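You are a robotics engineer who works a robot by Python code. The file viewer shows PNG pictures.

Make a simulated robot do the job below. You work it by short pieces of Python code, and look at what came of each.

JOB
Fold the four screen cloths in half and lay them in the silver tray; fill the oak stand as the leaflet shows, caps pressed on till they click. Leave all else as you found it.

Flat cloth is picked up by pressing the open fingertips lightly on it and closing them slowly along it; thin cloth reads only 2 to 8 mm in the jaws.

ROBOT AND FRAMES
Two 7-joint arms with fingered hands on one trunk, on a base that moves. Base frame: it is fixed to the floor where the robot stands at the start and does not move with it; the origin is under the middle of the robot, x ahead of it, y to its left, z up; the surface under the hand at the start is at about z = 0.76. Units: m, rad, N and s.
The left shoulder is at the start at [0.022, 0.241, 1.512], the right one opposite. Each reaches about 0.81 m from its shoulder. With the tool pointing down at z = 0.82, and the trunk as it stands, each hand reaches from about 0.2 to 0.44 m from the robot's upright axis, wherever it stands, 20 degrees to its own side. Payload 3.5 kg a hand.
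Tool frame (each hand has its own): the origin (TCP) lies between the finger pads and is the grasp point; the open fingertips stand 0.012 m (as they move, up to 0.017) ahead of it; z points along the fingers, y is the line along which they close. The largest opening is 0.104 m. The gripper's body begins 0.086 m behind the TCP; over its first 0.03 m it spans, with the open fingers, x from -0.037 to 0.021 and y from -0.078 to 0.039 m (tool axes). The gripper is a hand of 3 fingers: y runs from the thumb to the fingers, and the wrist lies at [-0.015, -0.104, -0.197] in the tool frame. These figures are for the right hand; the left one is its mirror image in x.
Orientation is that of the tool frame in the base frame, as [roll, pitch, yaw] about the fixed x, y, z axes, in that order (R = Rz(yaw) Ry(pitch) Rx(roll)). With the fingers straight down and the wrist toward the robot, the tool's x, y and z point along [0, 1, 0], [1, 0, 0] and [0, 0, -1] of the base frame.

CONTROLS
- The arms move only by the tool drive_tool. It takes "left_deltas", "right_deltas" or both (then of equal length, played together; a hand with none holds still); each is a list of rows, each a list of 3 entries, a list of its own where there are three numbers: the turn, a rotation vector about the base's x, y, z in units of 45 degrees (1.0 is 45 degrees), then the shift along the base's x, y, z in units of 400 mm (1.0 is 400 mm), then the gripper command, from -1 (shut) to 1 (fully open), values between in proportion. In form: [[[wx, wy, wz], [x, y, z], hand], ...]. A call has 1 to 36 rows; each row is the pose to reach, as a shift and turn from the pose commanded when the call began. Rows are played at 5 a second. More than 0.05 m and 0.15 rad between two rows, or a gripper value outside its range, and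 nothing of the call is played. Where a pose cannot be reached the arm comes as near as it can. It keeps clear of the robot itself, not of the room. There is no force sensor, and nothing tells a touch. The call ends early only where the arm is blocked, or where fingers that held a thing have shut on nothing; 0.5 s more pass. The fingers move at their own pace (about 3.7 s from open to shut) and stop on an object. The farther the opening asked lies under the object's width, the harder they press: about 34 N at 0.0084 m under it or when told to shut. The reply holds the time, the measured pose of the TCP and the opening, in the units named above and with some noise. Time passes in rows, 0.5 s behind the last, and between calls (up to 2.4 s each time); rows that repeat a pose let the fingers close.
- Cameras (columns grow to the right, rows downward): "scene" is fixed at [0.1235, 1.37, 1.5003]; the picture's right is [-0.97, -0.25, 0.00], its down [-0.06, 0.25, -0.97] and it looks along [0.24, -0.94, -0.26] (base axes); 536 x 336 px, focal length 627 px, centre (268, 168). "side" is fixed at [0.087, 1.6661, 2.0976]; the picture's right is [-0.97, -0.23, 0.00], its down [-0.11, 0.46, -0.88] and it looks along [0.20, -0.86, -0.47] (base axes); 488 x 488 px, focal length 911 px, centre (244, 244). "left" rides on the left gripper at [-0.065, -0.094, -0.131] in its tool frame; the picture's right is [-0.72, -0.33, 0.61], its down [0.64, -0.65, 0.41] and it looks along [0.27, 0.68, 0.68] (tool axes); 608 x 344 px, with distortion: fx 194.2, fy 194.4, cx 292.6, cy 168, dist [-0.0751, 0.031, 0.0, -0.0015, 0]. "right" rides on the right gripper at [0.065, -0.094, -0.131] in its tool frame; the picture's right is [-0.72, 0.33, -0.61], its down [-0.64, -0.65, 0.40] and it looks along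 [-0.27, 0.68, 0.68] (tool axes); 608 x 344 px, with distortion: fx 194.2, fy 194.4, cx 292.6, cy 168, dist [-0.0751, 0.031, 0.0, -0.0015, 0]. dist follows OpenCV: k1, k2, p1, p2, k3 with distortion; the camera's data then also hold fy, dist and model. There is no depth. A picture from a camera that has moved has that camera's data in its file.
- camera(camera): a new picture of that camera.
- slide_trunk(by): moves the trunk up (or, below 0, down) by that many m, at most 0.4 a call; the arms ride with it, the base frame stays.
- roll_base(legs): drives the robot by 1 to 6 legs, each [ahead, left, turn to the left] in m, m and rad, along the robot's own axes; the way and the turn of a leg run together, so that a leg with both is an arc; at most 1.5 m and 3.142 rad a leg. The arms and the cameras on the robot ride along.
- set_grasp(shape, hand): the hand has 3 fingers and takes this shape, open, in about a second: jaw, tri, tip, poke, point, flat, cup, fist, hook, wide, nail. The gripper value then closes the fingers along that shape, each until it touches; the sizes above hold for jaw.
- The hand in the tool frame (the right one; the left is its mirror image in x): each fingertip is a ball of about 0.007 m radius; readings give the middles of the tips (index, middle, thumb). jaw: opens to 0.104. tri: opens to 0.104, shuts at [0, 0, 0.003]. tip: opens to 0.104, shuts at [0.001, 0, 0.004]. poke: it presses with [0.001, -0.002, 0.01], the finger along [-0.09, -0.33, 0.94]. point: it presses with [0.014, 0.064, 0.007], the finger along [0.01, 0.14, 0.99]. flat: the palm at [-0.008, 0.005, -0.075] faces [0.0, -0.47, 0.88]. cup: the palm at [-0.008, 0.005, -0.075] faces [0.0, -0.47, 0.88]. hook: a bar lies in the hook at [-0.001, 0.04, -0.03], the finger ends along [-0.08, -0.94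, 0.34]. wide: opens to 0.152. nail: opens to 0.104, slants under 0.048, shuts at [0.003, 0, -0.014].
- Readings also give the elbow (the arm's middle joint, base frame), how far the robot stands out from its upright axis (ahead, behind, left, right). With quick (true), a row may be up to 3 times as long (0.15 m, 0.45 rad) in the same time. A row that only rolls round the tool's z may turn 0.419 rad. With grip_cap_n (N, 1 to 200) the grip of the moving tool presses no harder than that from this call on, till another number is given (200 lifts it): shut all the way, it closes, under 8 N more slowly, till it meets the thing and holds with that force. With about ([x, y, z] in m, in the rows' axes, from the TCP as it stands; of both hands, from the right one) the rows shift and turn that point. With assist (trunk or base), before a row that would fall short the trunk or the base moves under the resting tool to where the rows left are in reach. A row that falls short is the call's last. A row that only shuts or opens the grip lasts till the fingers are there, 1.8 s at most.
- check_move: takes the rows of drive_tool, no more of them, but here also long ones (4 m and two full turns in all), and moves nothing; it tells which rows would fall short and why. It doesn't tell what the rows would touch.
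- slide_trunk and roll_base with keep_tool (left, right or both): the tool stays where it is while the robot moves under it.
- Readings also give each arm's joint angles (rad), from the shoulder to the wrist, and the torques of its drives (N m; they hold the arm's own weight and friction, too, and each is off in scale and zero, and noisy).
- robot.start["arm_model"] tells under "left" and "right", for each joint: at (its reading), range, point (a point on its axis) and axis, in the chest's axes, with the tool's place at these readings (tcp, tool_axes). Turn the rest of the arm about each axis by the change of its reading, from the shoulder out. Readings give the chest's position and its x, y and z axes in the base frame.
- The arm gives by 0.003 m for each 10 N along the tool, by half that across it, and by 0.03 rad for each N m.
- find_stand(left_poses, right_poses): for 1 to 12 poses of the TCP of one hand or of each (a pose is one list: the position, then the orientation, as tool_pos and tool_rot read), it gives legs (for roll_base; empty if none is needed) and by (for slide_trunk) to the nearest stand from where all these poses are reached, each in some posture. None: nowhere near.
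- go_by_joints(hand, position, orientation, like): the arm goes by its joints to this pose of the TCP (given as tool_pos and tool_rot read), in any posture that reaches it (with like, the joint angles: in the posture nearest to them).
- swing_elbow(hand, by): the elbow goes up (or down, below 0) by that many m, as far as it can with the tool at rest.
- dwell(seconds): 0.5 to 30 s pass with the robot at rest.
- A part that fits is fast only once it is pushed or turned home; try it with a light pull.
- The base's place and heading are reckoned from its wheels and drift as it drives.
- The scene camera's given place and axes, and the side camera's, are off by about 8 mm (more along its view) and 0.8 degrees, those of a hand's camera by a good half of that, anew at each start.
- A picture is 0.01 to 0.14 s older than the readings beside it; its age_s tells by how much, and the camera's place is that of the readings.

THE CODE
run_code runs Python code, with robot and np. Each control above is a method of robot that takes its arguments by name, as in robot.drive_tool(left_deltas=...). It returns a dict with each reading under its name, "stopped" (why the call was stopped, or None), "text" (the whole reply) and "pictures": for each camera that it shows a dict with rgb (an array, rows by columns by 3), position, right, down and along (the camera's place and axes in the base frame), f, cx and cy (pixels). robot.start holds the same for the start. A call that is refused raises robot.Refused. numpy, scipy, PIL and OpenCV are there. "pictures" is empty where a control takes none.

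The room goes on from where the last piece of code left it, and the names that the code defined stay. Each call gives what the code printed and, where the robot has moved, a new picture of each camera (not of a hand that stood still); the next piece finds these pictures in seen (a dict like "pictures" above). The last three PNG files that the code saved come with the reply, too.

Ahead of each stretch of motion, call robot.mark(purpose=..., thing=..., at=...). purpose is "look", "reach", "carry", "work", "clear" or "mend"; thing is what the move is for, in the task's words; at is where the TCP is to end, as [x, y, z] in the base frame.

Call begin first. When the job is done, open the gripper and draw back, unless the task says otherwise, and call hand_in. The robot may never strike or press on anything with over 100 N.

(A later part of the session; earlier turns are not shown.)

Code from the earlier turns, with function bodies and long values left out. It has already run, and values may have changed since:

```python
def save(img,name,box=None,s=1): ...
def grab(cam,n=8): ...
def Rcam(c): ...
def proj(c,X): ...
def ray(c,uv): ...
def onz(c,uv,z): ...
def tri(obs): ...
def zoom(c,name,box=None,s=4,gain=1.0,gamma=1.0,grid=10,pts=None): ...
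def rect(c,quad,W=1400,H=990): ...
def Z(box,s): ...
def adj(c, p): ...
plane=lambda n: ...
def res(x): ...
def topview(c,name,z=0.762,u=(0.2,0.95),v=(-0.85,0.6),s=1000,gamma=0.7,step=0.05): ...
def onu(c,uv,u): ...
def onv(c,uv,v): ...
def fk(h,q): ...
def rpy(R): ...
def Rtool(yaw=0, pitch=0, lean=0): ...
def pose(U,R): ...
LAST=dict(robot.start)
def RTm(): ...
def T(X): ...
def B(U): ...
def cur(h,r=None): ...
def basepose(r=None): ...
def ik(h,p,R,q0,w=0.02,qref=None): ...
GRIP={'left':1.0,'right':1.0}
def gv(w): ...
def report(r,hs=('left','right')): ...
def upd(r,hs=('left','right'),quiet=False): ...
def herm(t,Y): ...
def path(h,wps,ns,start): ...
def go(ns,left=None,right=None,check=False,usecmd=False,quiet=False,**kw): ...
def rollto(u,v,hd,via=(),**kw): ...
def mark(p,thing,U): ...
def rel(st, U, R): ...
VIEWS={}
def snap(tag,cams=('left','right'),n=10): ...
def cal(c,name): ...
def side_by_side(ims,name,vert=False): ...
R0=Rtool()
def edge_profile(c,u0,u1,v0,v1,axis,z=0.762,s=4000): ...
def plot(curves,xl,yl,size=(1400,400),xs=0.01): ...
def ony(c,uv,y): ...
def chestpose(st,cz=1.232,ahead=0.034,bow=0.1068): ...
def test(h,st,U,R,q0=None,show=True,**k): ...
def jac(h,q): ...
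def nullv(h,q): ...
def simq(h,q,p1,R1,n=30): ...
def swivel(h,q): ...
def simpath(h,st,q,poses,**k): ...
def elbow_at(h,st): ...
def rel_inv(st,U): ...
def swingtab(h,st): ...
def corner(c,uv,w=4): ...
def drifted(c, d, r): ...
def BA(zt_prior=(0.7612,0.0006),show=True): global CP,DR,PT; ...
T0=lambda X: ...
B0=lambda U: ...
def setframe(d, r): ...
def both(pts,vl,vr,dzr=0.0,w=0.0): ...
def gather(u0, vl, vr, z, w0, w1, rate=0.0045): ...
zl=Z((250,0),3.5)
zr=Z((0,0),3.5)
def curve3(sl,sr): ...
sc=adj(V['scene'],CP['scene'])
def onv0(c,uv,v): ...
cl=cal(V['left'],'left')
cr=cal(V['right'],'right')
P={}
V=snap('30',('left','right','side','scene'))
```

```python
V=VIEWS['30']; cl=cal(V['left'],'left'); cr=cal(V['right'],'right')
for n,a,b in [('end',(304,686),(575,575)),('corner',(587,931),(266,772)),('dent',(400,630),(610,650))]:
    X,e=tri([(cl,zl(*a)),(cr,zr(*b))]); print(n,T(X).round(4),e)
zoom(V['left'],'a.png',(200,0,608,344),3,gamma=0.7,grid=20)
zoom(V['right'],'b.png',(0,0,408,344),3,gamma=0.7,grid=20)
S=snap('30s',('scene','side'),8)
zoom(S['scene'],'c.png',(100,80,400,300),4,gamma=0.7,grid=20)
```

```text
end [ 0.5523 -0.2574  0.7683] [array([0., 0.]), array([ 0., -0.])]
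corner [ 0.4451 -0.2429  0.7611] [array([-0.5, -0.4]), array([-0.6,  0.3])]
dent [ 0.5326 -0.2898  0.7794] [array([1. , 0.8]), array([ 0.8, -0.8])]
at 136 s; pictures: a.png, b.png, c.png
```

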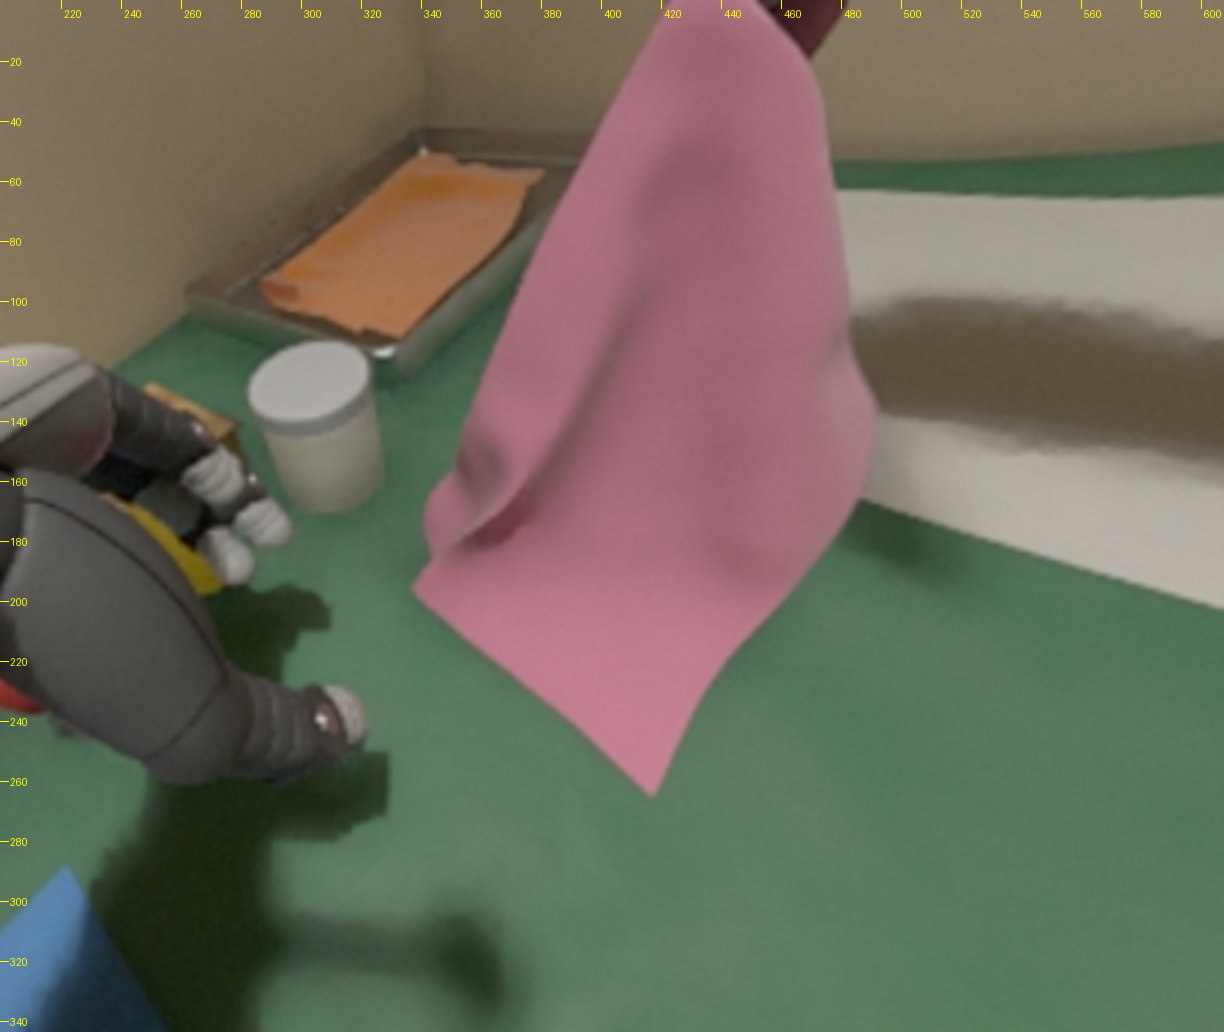

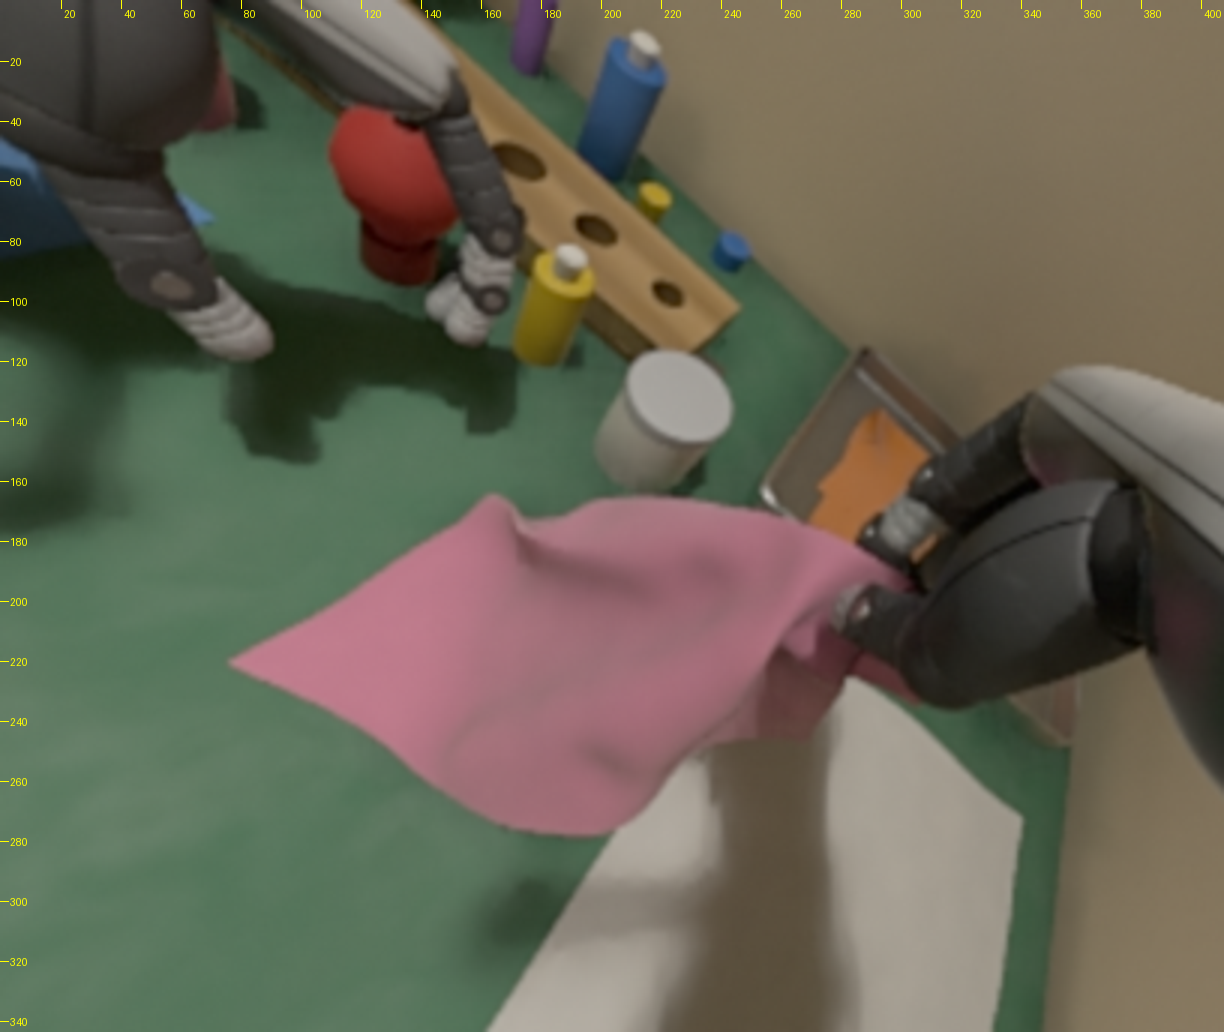

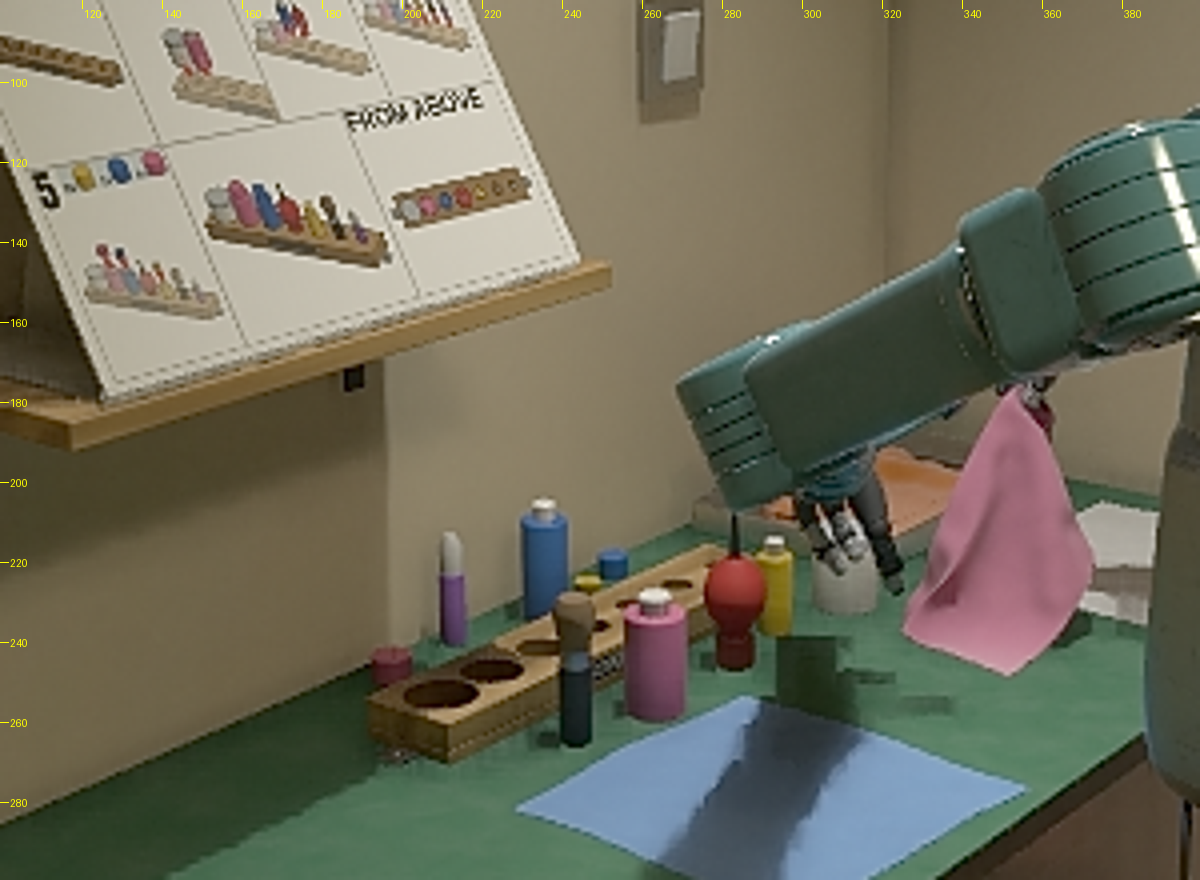

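```python
zl3=Z((200,0),3); zr3=Z((0,0),3)
Ls=[(412,590),(434,553),(425,520),(432,492),(451,468),(470,410),(500,340),(540,240),(590,140),(640,50)]
Rs=[(492,495),(508,503),(527,520),(560,515),(600,500),(650,495),(700,500),(750,510),(800,522),(850,548)]
Rd=np.array([np.array(Rs[i])*(1-t)+np.array(Rs[i+1])*t for i in range(len(Rs)-1) for t in np.linspace(0,1,20,endpoint=False)])
for a in Ls:
    best=[]
    for b in Rd:
        X,e=tri([(cl,zl3(*a)),(cr,zr3(*b))]); best.append((np.linalg.norm(e[0])+np.linalg.norm(e[1]),tuple(b.round()),T(X).round(3)))
    best.sort(key=lambda x:x[0]); print(a,best[0], best[6])
print(T(cl['position']),T(cr['position']))
zoom(V['left'],'a.png',(320,110,420,220),10,gamma=0.8,grid=10)
zoom(V['right'],'b.png',(140,140,260,230),10,gamma=0.8,grid=10)
```

```text
(412, 590) (np.float64(0.0), (np.float64(493.0), np.float64(495.0)), array([ 0.552, -0.258,  0.766])) (np.float64(0.28284271247461906), (np.float64(492.0), np.float64(495.0)), array([ 0.552, -0.258,  0.767]))
(434, 553) (np.float64(0.0), (np.float64(537.0), np.float64(518.0)), array([ 0.557, -0.28 ,  0.764])) (np.float64(1.3474192049298326), (np.float64(542.0), np.float64(518.0)), array([ 0.559, -0.281,  0.763]))
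(425, 520) (np.float64(0.0), (np.float64(570.0), np.float64(511.0)), array([ 0.568, -0.289,  0.77 ])) (np.float64(1.9219544457292888), (np.float64(564.0), np.float64(514.0)), array([ 0.566, -0.288,  0.772]))
(432, 492) (np.float64(0.28284271247461906), (np.float64(582.0), np.float64(507.0)), array([ 0.566, -0.293,  0.787])) (np.float64(2.203190006372603), (np.float64(576.0), np.float64(509.0)), array([ 0.564, -0.292,  0.788]))
(451, 468) (np.float64(0.0), (np.float64(584.0), np.float64(506.0)), array([ 0.557, -0.296,  0.805])) (np.float64(1.9219544457292888), (np.float64(590.0), np.float64(504.0)), array([ 0.559, -0.297,  0.804]))
(470, 410) (np.float64(0.24142135623730954), (np.float64(610.0), np.float64(499.0)), array([ 0.553, -0.304,  0.831])) (np.float64(1.9219544457292888), (np.float64(618.0), np.float64(498.0)), array([ 0.555, -0.306,  0.829]))
(500, 340) (np.float64(0.28284271247461906), (np.float64(638.0), np.float64(496.0)), array([ 0.546, -0.313,  0.858])) (np.float64(1.8602325267042628), (np.float64(630.0), np.float64(497.0)), array([ 0.544, -0.311,  0.859]))
(540, 240) (np.float64(0.2), (np.float64(695.0), np.float64(500.0)), array([ 0.543, -0.329,  0.886])) (np.float64(1.3614226788360828), (np.float64(702.0), np.float64(500.0)), array([ 0.544, -0.332,  0.885]))
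(590, 140) (np.float64(0.0), (np.float64(748.0), np.float64(510.0)), array([ 0.537, -0.344,  0.91 ])) (np.float64(1.140312423743285), (np.float64(740.0), np.float64(508.0)), array([ 0.535, -0.341,  0.91 ]))
(640, 50) (np.float64(0.0), (np.float64(792.0), np.float64(520.0)), array([ 0.531, -0.354,  0.928])) (np.float64(0.860555127546399), (np.float64(802.0), np.float64(523.0)), array([ 0.532, -0.358,  0.927]))
[ 0.45605365 -0.1619981   0.98168692] [ 0.41803374 -0.32224613  1.06729791]
at 136 s; pictures: a.png, b.png
```

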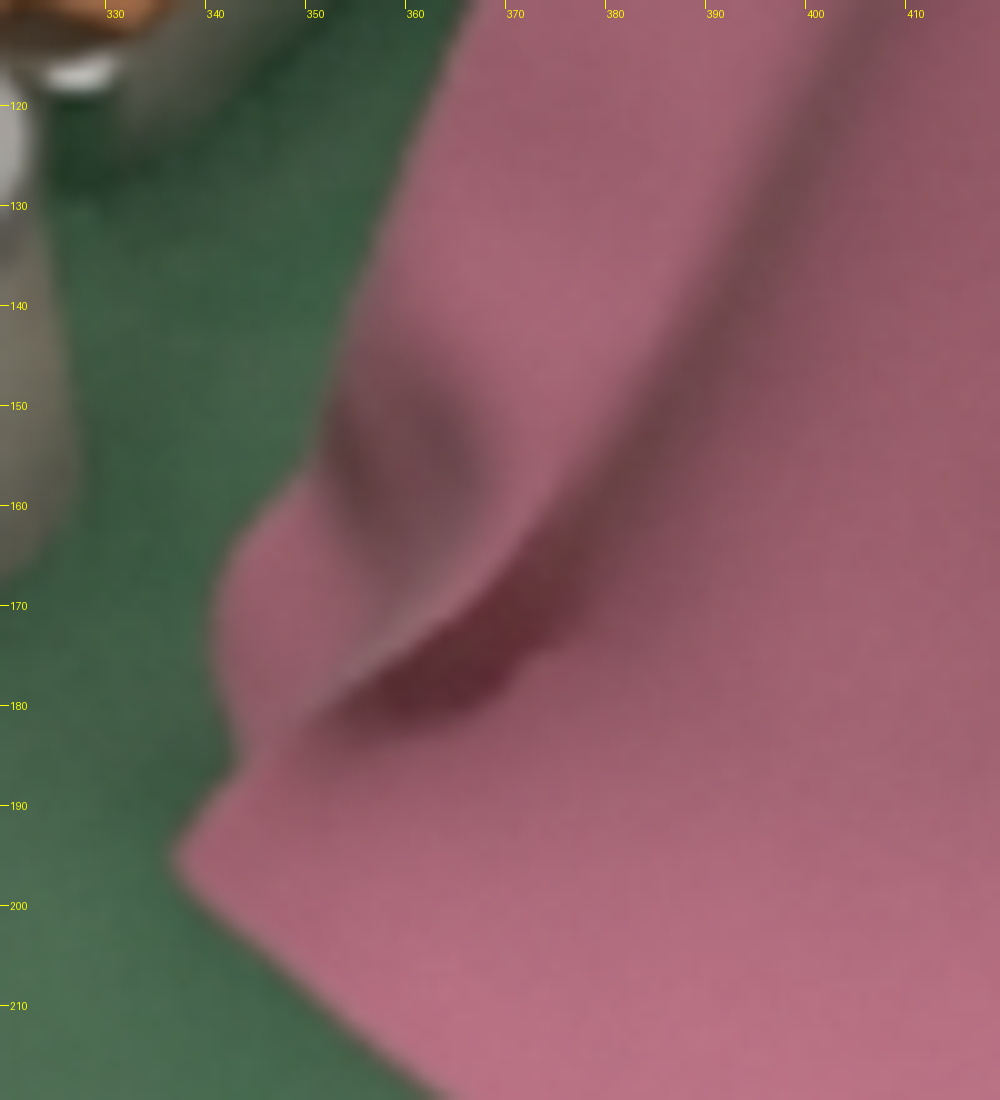

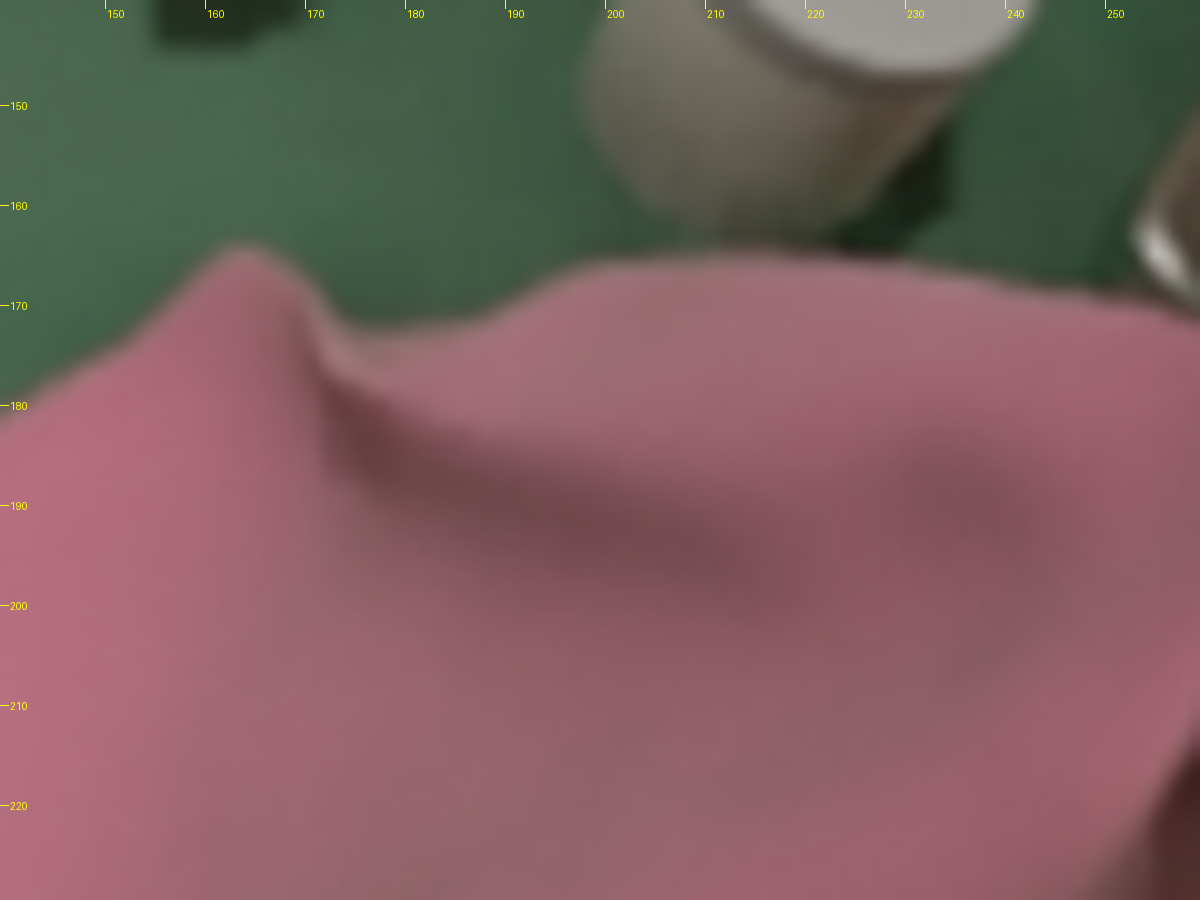

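```python
za=Z((320,110),10); zb=Z((140,140),10)
Lc=[(310,705),(380,660),(450,605),(520,525),(590,410),(660,290),(730,170),(800,40)]
Rc=[(300,320),(335,375),(400,405),(480,425),(580,450),(680,485),(760,520),(820,550)]
Rd=np.array([np.array(Rc[i])*(1-t)+np.array(Rc[i+1])*t for i in range(len(Rc)-1) for t in np.linspace(0,1,20,endpoint=False)])
for a in Lc:
    best=[]
    for b in Rd:
        X,e=tri([(cl,za(*a)),(cr,zb(*b))]); best.append((round(np.linalg.norm(e[0])+np.linalg.norm(e[1]),2),tuple(b.round()),T(X).round(3)))
    best.sort(key=lambda x:x[0]); print(a,best[0], best[6])
print(GRIP)
Rp=Rtool(-15,0,-40); print(Rp.round(3))
go([4,4],left=[([0.552,-0.268,0.822],Rp,0.044),([0.547,-0.297,0.797],Rp,0.044)],check=True)
```

```text
(310, 705) (np.float64(0.0), (np.float64(485.0), np.float64(426.0)), array([ 0.56 , -0.298,  0.749])) (np.float64(0.57), (np.float64(500.0), np.float64(430.0)), array([ 0.562, -0.3  ,  0.746]))
(380, 660) (np.float64(0.0), (np.float64(432.0), np.float64(413.0)), array([ 0.545, -0.294,  0.775])) (np.float64(0.57), (np.float64(420.0), np.float64(410.0)), array([ 0.544, -0.292,  0.777]))
(450, 605) (np.float64(0.0), (np.float64(314.0), np.float64(342.0)), array([ 0.528, -0.281,  0.811])) (np.float64(0.28), (np.float64(310.0), np.float64(336.0)), array([ 0.528, -0.281,  0.812]))
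(520, 525) (np.float64(0.0), (np.float64(316.0), np.float64(345.0)), array([ 0.522, -0.284,  0.825])) (np.float64(0.28), (np.float64(312.0), np.float64(339.0)), array([ 0.522, -0.283,  0.826]))
(590, 410) (np.float64(0.0), (np.float64(444.0), np.float64(416.0)), array([ 0.524, -0.3  ,  0.827])) (np.float64(0.57), (np.float64(456.0), np.float64(419.0)), array([ 0.524, -0.301,  0.826]))
(660, 290) (np.float64(0.0), (np.float64(500.0), np.float64(430.0)), array([ 0.521, -0.307,  0.839])) (np.float64(0.64), (np.float64(515.0), np.float64(434.0)), array([ 0.522, -0.308,  0.838]))
(730, 170) (np.float64(0.0), (np.float64(555.0), np.float64(444.0)), array([ 0.518, -0.313,  0.851])) (np.float64(0.64), (np.float64(540.0), np.float64(440.0)), array([ 0.517, -0.311,  0.852]))
(800, 40) (np.float64(0.0), (np.float64(640.0), np.float64(471.0)), array([ 0.517, -0.322,  0.861])) (np.float64(0.57), (np.float64(655.0), np.float64(476.0)), array([ 0.518, -0.323,  0.86 ]))
{'left': np.float64(-0.038461538461538325), 'right': np.float64(-1.0)}
[[ 0.198  0.966 -0.166]
 [ 0.74  -0.259 -0.621]
 [-0.643  0.    -0.766]]
left hand would fall short: row 6, 7, 8 (row 6: the arm is stretched; short by 0.007 m and 0.0 rad; the last pose is in reach with the trunk moved by -0.1 m; with assist the robot looks for a place from which the rows are in reach)
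left fingertips at the last pose, as now bent (base frame): [[0.416, -0.505, 0.797], [0.423, -0.495, 0.786], [0.367, -0.462, 0.794]]
at 136 s; pictures: scene, side
```

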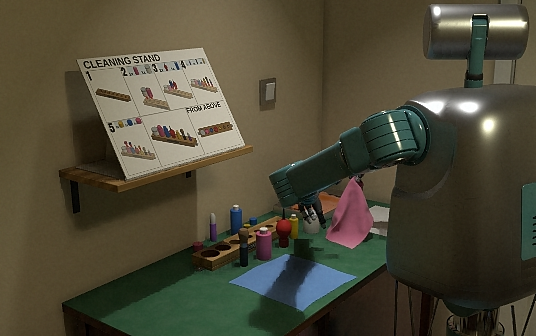

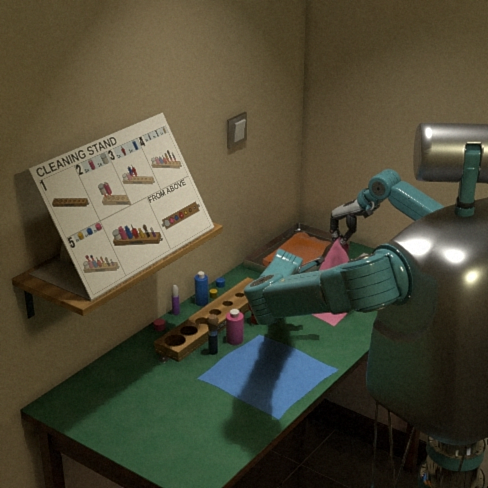

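```python
for o in [(-20,10,-35),(-20,15,-35),(-20,10,-45),(-25,15,-40)]:
    Rp=Rtool(*o); P=np.array([0.544,-0.297,0.801]); print(o,Rp[:,2].round(2),Rp[:,1].round(2))
    go([4,4],left=[(P-0.04*Rp[:,2],Rp,0.046),(P,Rp,0.046)],check=True)
```

```text
(-20, 10, -35) [-0.06 -0.59 -0.81] [ 0.93 -0.34  0.17]
left hand would fall short: row 7, 8 (row 7: the arm is stretched; short by 0.006 m and 0.0 rad; the last pose is in reach with the trunk moved by -0.1 m; with assist the robot looks for a place from which the rows are in reach)
left fingertips at the last pose, as now bent (base frame): [[0.41, -0.505, 0.806], [0.421, -0.496, 0.796], [0.367, -0.458, 0.792]]
(-20, 15, -35) [ 0.   -0.61 -0.79] [ 0.91 -0.33  0.26]
left hand would fall short: row 8 (row 8: the arm is stretched; short by 0.004 m and 0.0 rad; the last pose is in reach with the trunk moved by -0.1 m; with assist the robot looks for a place from which the rows are in reach)
left fingertips at the last pose, as now bent (base frame): [[0.41, -0.505, 0.809], [0.421, -0.496, 0.799], [0.367, -0.459, 0.79]]
(-20, 10, -45) [-0.13 -0.71 -0.7 ] [ 0.93 -0.34  0.17]
left hand would fall short: row 6, 7, 8 (row 6: the arm is stretched; short by 0.004 m and 0.0 rad; the last pose is in reach with the trunk moved by -0.1 m; with assist the robot looks for a place from which the rows are in reach)
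left fingertips at the last pose, as now bent (base frame): [[0.41, -0.505, 0.807], [0.42, -0.498, 0.795], [0.367, -0.459, 0.793]]
(-25, 15, -40) [-0.09 -0.67 -0.74] [ 0.88 -0.41  0.26]
left hand would fall short: row 7, 8 (row 7: the arm is stretched; short by 0.013 m and 0.0 rad; the last pose is in reach with the trunk moved by -0.1 m; with assist the robot looks for a place from which the rows are in reach)
left fingertips at the last pose, as now bent (base frame): [[0.407, -0.506, 0.809], [0.419, -0.5, 0.799], [0.369, -0.457, 0.79]]
at 136 s; pictures: scene, side
```

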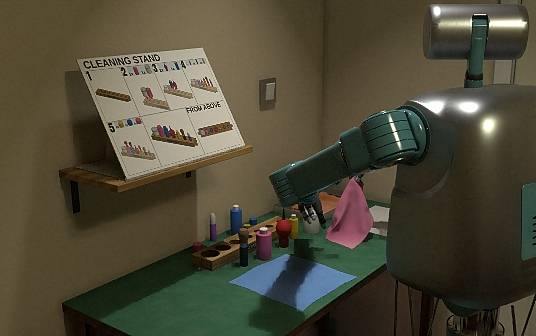

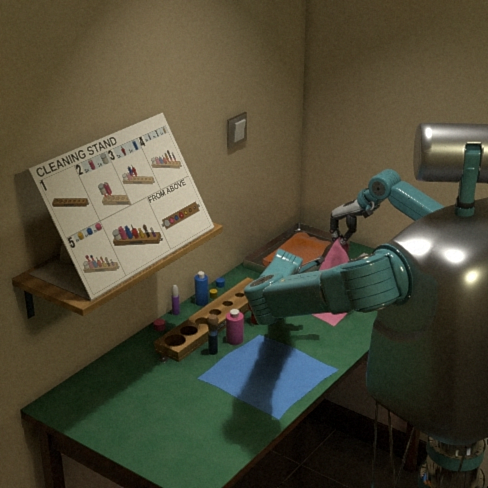

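```python
for o in [(-12,10,-35),(-12,15,-40),(-15,15,-35),(-15,20,-40),(-8,10,-40)]:
    Rp=Rtool(*o); P=np.array([0.544,-0.297,0.801]); print(o,Rp[:,2].round(2),Rp[:,1].round(2))
    go([4,4],left=[(P-0.04*Rp[:,2],Rp,0.046),(P,Rp,0.046)],check=True)
print(LAST['text'])
```

```text
(-12, 10, -35) [ 0.02 -0.59 -0.81] [ 0.96 -0.2   0.17]
every row is in reach
left fingertips at the last pose, as now bent (base frame): [[0.414, -0.503, 0.806], [0.423, -0.492, 0.796], [0.364, -0.462, 0.792]]
(-12, 15, -40) [ 0.06 -0.67 -0.74] [ 0.94 -0.2   0.26]
every row is in reach
left fingertips at the last pose, as now bent (base frame): [[0.413, -0.502, 0.809], [0.423, -0.493, 0.799], [0.365, -0.463, 0.79]]
(-15, 15, -35) [ 0.06 -0.61 -0.79] [ 0.93 -0.25  0.26]
every row is in reach
left fingertips at the last pose, as now bent (base frame): [[0.412, -0.503, 0.809], [0.422, -0.494, 0.799], [0.366, -0.461, 0.79]]
(-15, 20, -40) [ 0.09 -0.69 -0.72] [ 0.91 -0.24  0.34]
Traceback (most recent call last):
  File "code66", line 4, in <module>
    go([4,4],left=[(P-0.04*Rp[:,2],Rp,0.046),(P,Rp,0.046)],check=True)
    ~~^^^^^^^^^^^^^^^^^^^^^^^^^^^^^^^^^^^^^^^^^^^^^^^^^^^^^^^^^^^^^^^^
  File "code10", line 33, in go
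    assert dp<0.0495 and dw<0.149,(h,dp,dw)
           ^^^^^^^^^^^^^^^^^^^^^^
AssertionError: ('left', np.float64(0.0249966621719012), np.float64(0.1529398708309578))
at 136 s; pictures: scene, side
```

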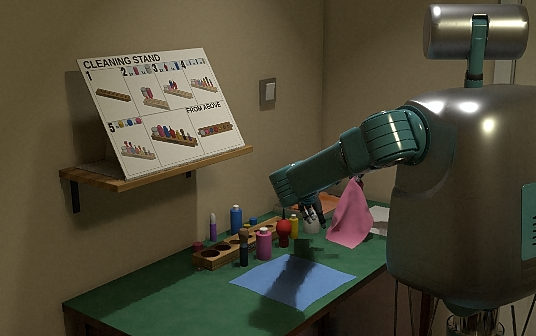

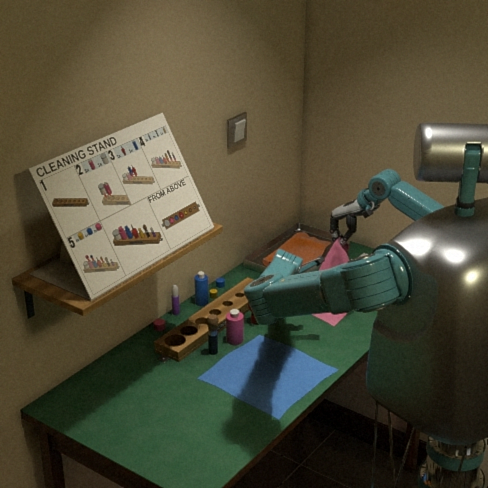

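```python
Rp=Rtool(-12,10,-35); P=np.array([0.5445,-0.296,0.802])
mark('reach','pink screen cloth',P)
go([4,4],left=[(P-0.04*Rp[:,2],Rp,0.046),(P,Rp,0.046)])
V=snap('31')
zoom(V['left'],'a.png',(200,50,450,300),4,gamma=0.7,grid=20)
zoom(V['right'],'b.png',(60,80,310,290),4.5,gamma=0.7,grid=20)
```

```text
t 137.7 stopped None base [ -0.029   0.022 -19.907] chest z 1.2324 out [0.7, 0.24, 0.31, 0.4]
  left [ 0.5444 -0.296   0.8014] z-axis [ 0.014 -0.588 -0.809] y-axis [ 0.964 -0.207  0.167] w 0.0456 elbow [0.289 0.043 1.071] q [ 1.05 -0.29 -1.31  0.29  0.09 -0.21  1.71] 
     tips [[-0.0059, 0.0297, 0.0038], [0.0112, 0.0309, 0.0038], [0.0008, -0.0302, 0.0031]] tau [17.05, -2.48, 2.37, 2.68, -0.15, 0.42, -0.02]
at 138 s; pictures: scene, left, side, a.png, b.png
```

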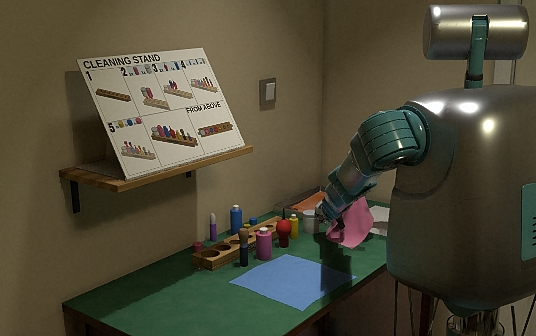

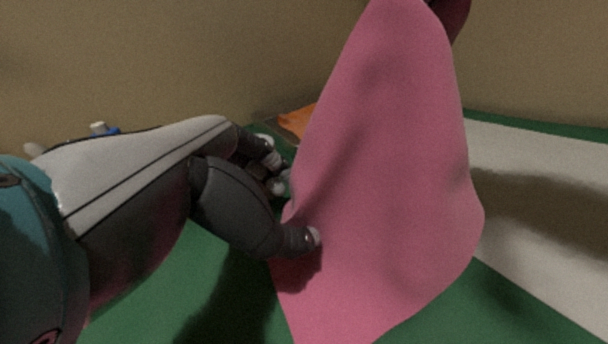

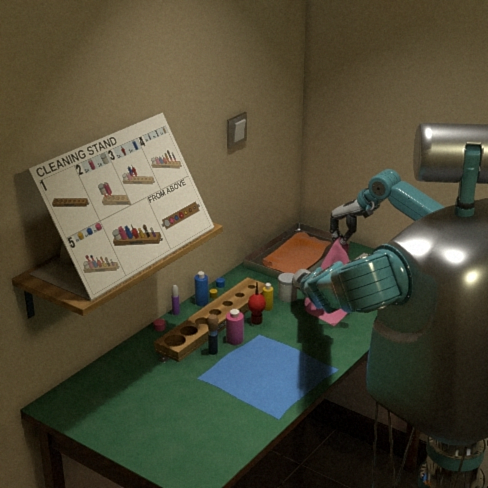

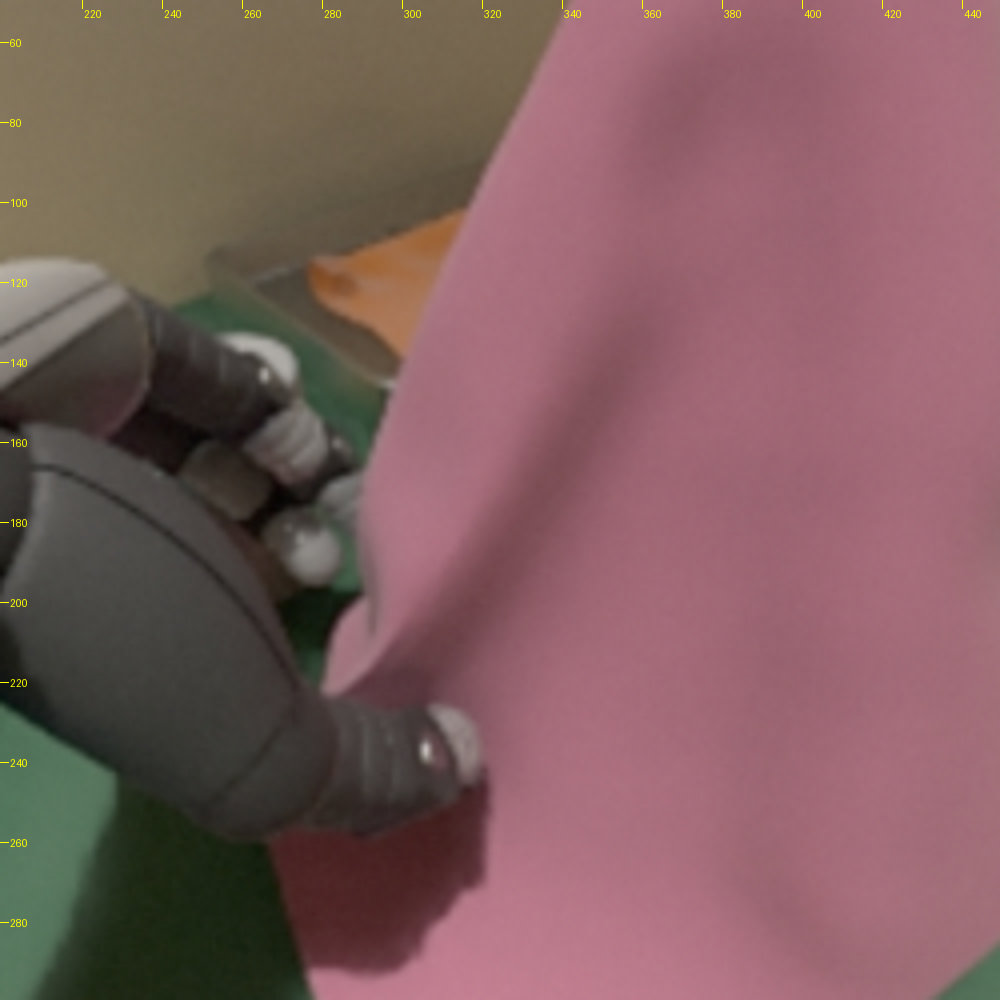

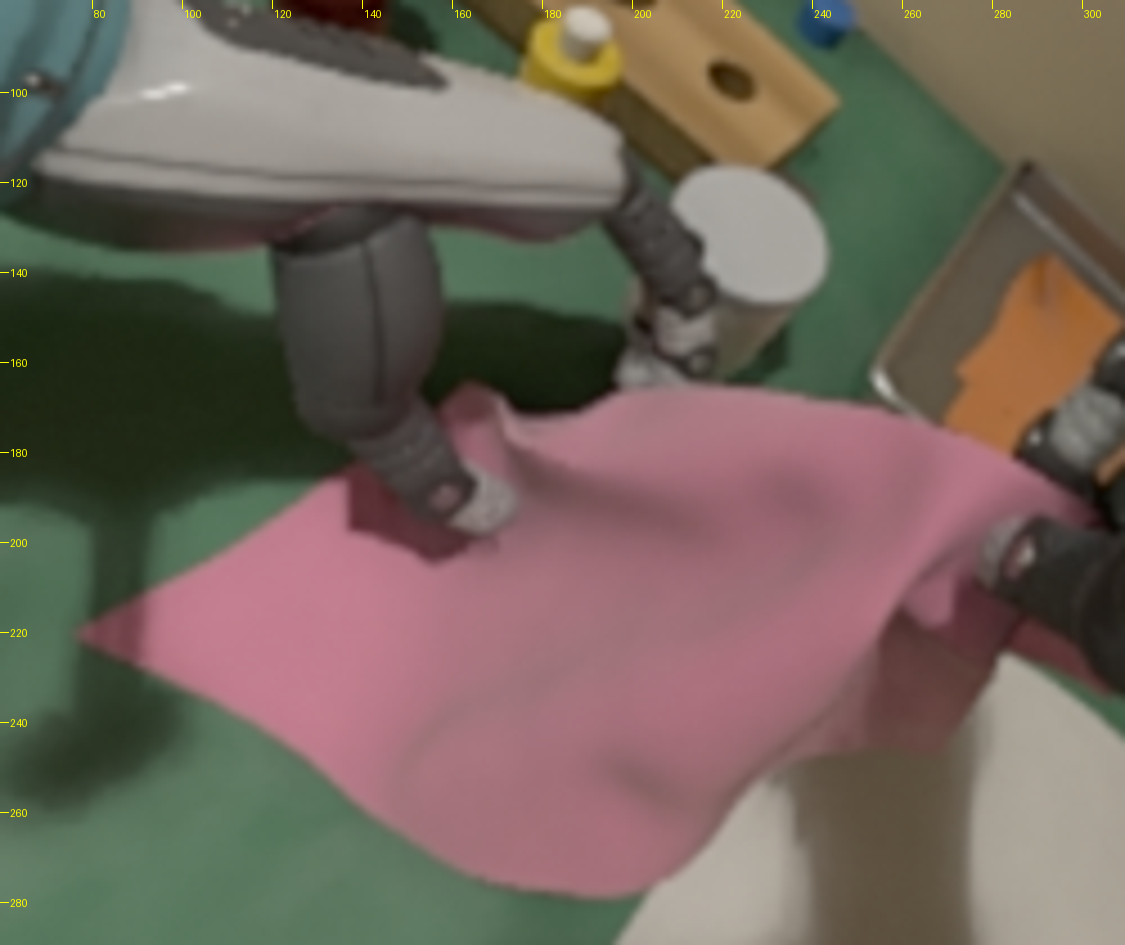

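```python
P=np.array([0.5435,-0.3005,0.800])
mark('work','pink screen cloth',P)
go([3,6,2],left=[(P,Rp,0.032),(P,Rp,0.0),(P,Rp,0.0)])
V=snap('32')
zoom(V['left'],'a.png',(200,50,450,300),4,gamma=0.7,grid=20)
zoom(V['right'],'b.png',(60,80,310,290),4.5,gamma=0.7,grid=20)
```

```text
t 141.9 stopped None base [ -0.029   0.022 -19.907] chest z 1.2324 out [0.7, 0.24, 0.31, 0.4]
  left [ 0.543  -0.2981  0.8012] z-axis [ 0.019 -0.594 -0.805] y-axis [ 0.963 -0.205  0.174] w 0.0047 elbow [0.282 0.031 1.076] q [ 1.06 -0.34 -1.29  0.19  0.03 -0.16  1.75] 
     tips [[-0.0072, 0.0085, 0.003], [0.0119, 0.0051, 0.0027], [0.0, -0.0054, 0.0007]] tau [17.31, -2.54, 1.74, 2.98, -0.02, 0.35, -0.06]
at 143 s; pictures: scene, left, side, a.png, b.png
```

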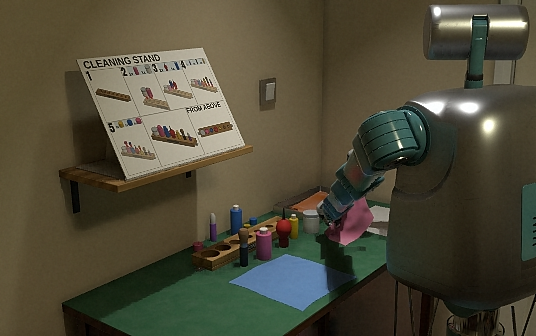

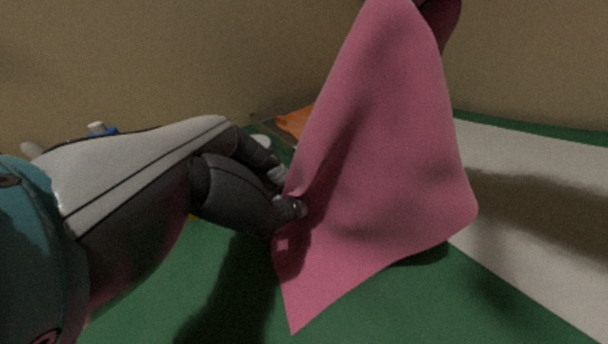

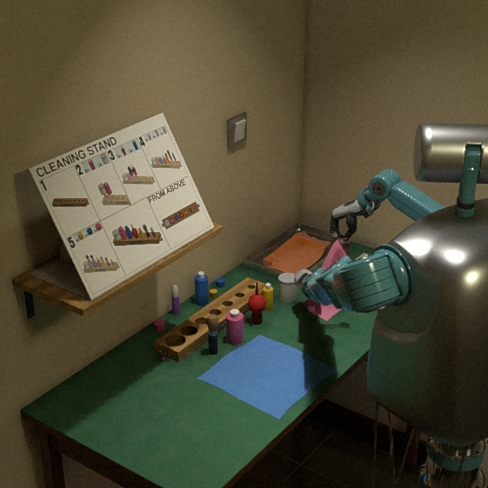

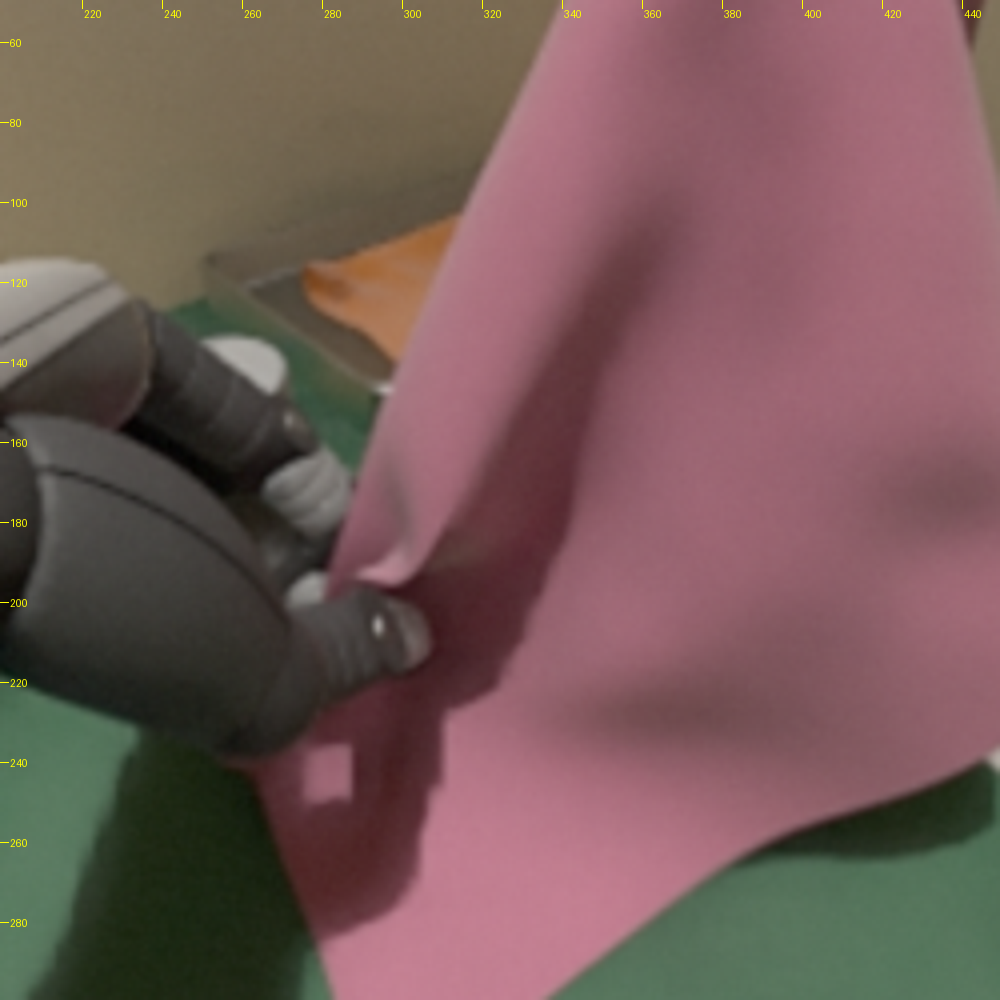

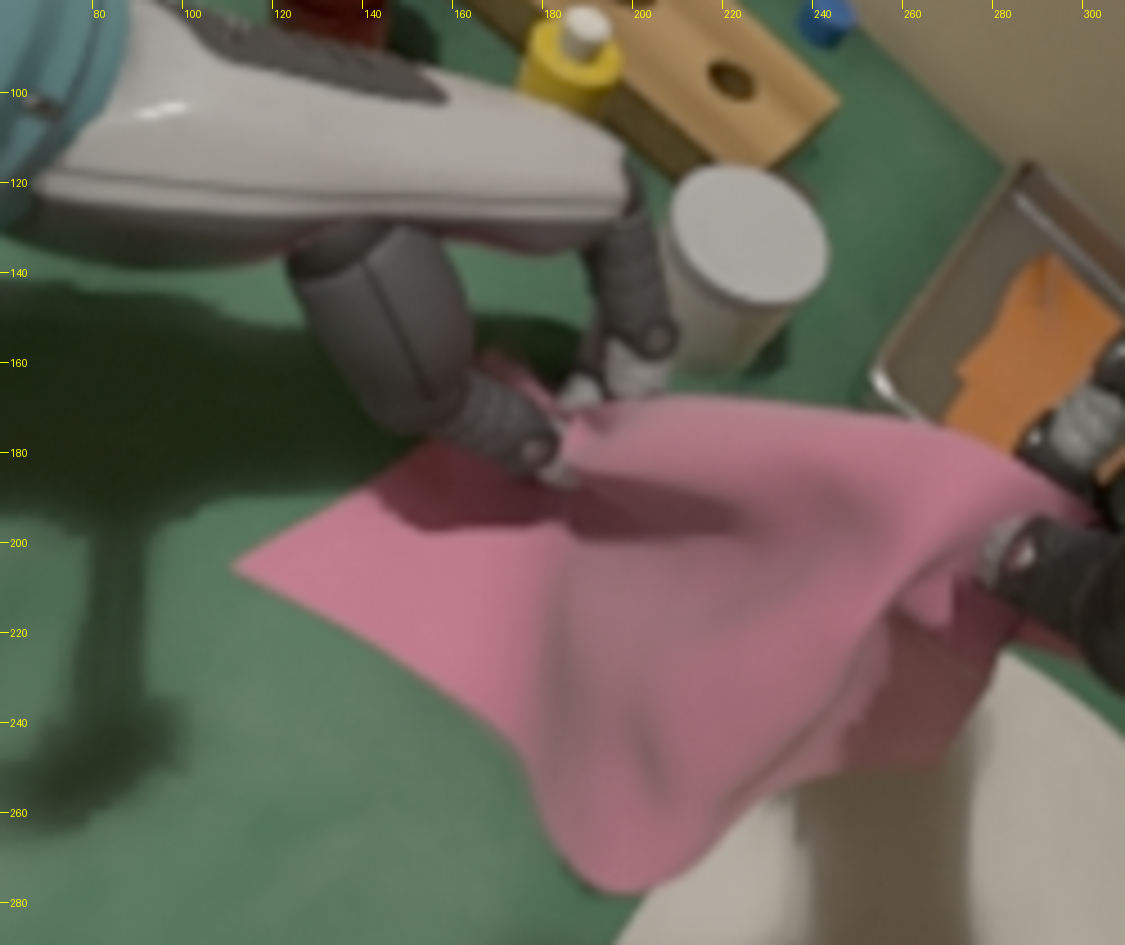

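```python
mark('work','pink screen cloth',[0.45,-0.185,0.935])
go([5,5,4],left=[([0.520,-0.243,0.868],Rtool(-7,10,-20),0.0),([0.478,-0.200,0.922],Rtool(-2,10,-6),0.0),([0.45,-0.185,0.935],Rtool(0,10,0),0.0)],
   right=[([0.500,-0.385,0.933],Rtool(0,3),0.0),([0.472,-0.364,0.935],Rtool(0,7),0.0),([0.45,-0.353,0.935],Rtool(0,10),0.0)])
V=snap('33',('left','right','scene','side'))
zoom(V['left'],'a.png',(200,50,608,344),3,gamma=0.7,grid=20)
zoom(V['right'],'b.png',(0,50,408,344),3,gamma=0.7,grid=20)
zoom(V['scene'],'c.png',(300,140,420,270),8,gamma=0.7,grid=10)
```

```text
t 146.3 stopped None base [ -0.029   0.022 -19.907] chest z 1.2332 out [0.62, 0.24, 0.29, 0.44]
  left [ 0.4513 -0.1872  0.9336] z-axis [ 0.177  0.005 -0.984] y-axis [0.984 0.001 0.177] w 0.0 elbow [0.355 0.103 1.105] q [ 1.24 -0.01 -1.48  1.49  0.3  -1.79  1.69] 
     tips [[-0.0063, 0.0069, 0.0041], [0.0106, 0.0043, 0.0027], [0.0, -0.0054, 0.0007]] tau [16.04, -1.69, 6.49, 2.18, -0.78, 0.01, -0.02]
  right [ 0.4496 -0.353   0.9348] z-axis [ 0.163  0.002 -0.987] y-axis [ 0.987 -0.002  0.163] w 0.0025 elbow [ 0.057 -0.396  1.007] q [ 0.64  0.46 -0.42  1.77  0.54 -1.24  0.17] 
     tips [[0.0072, 0.0128, 0.0039], [-0.0096, 0.0023, 0.0012], [0.0029, -0.0001, -0.001]] tau [12.34, 2.64, 4.49, 4.95, -0.03, 0.64, 0.14]
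at 147 s; pictures: scene, right, left, side, a.png, b.png, c.png
```

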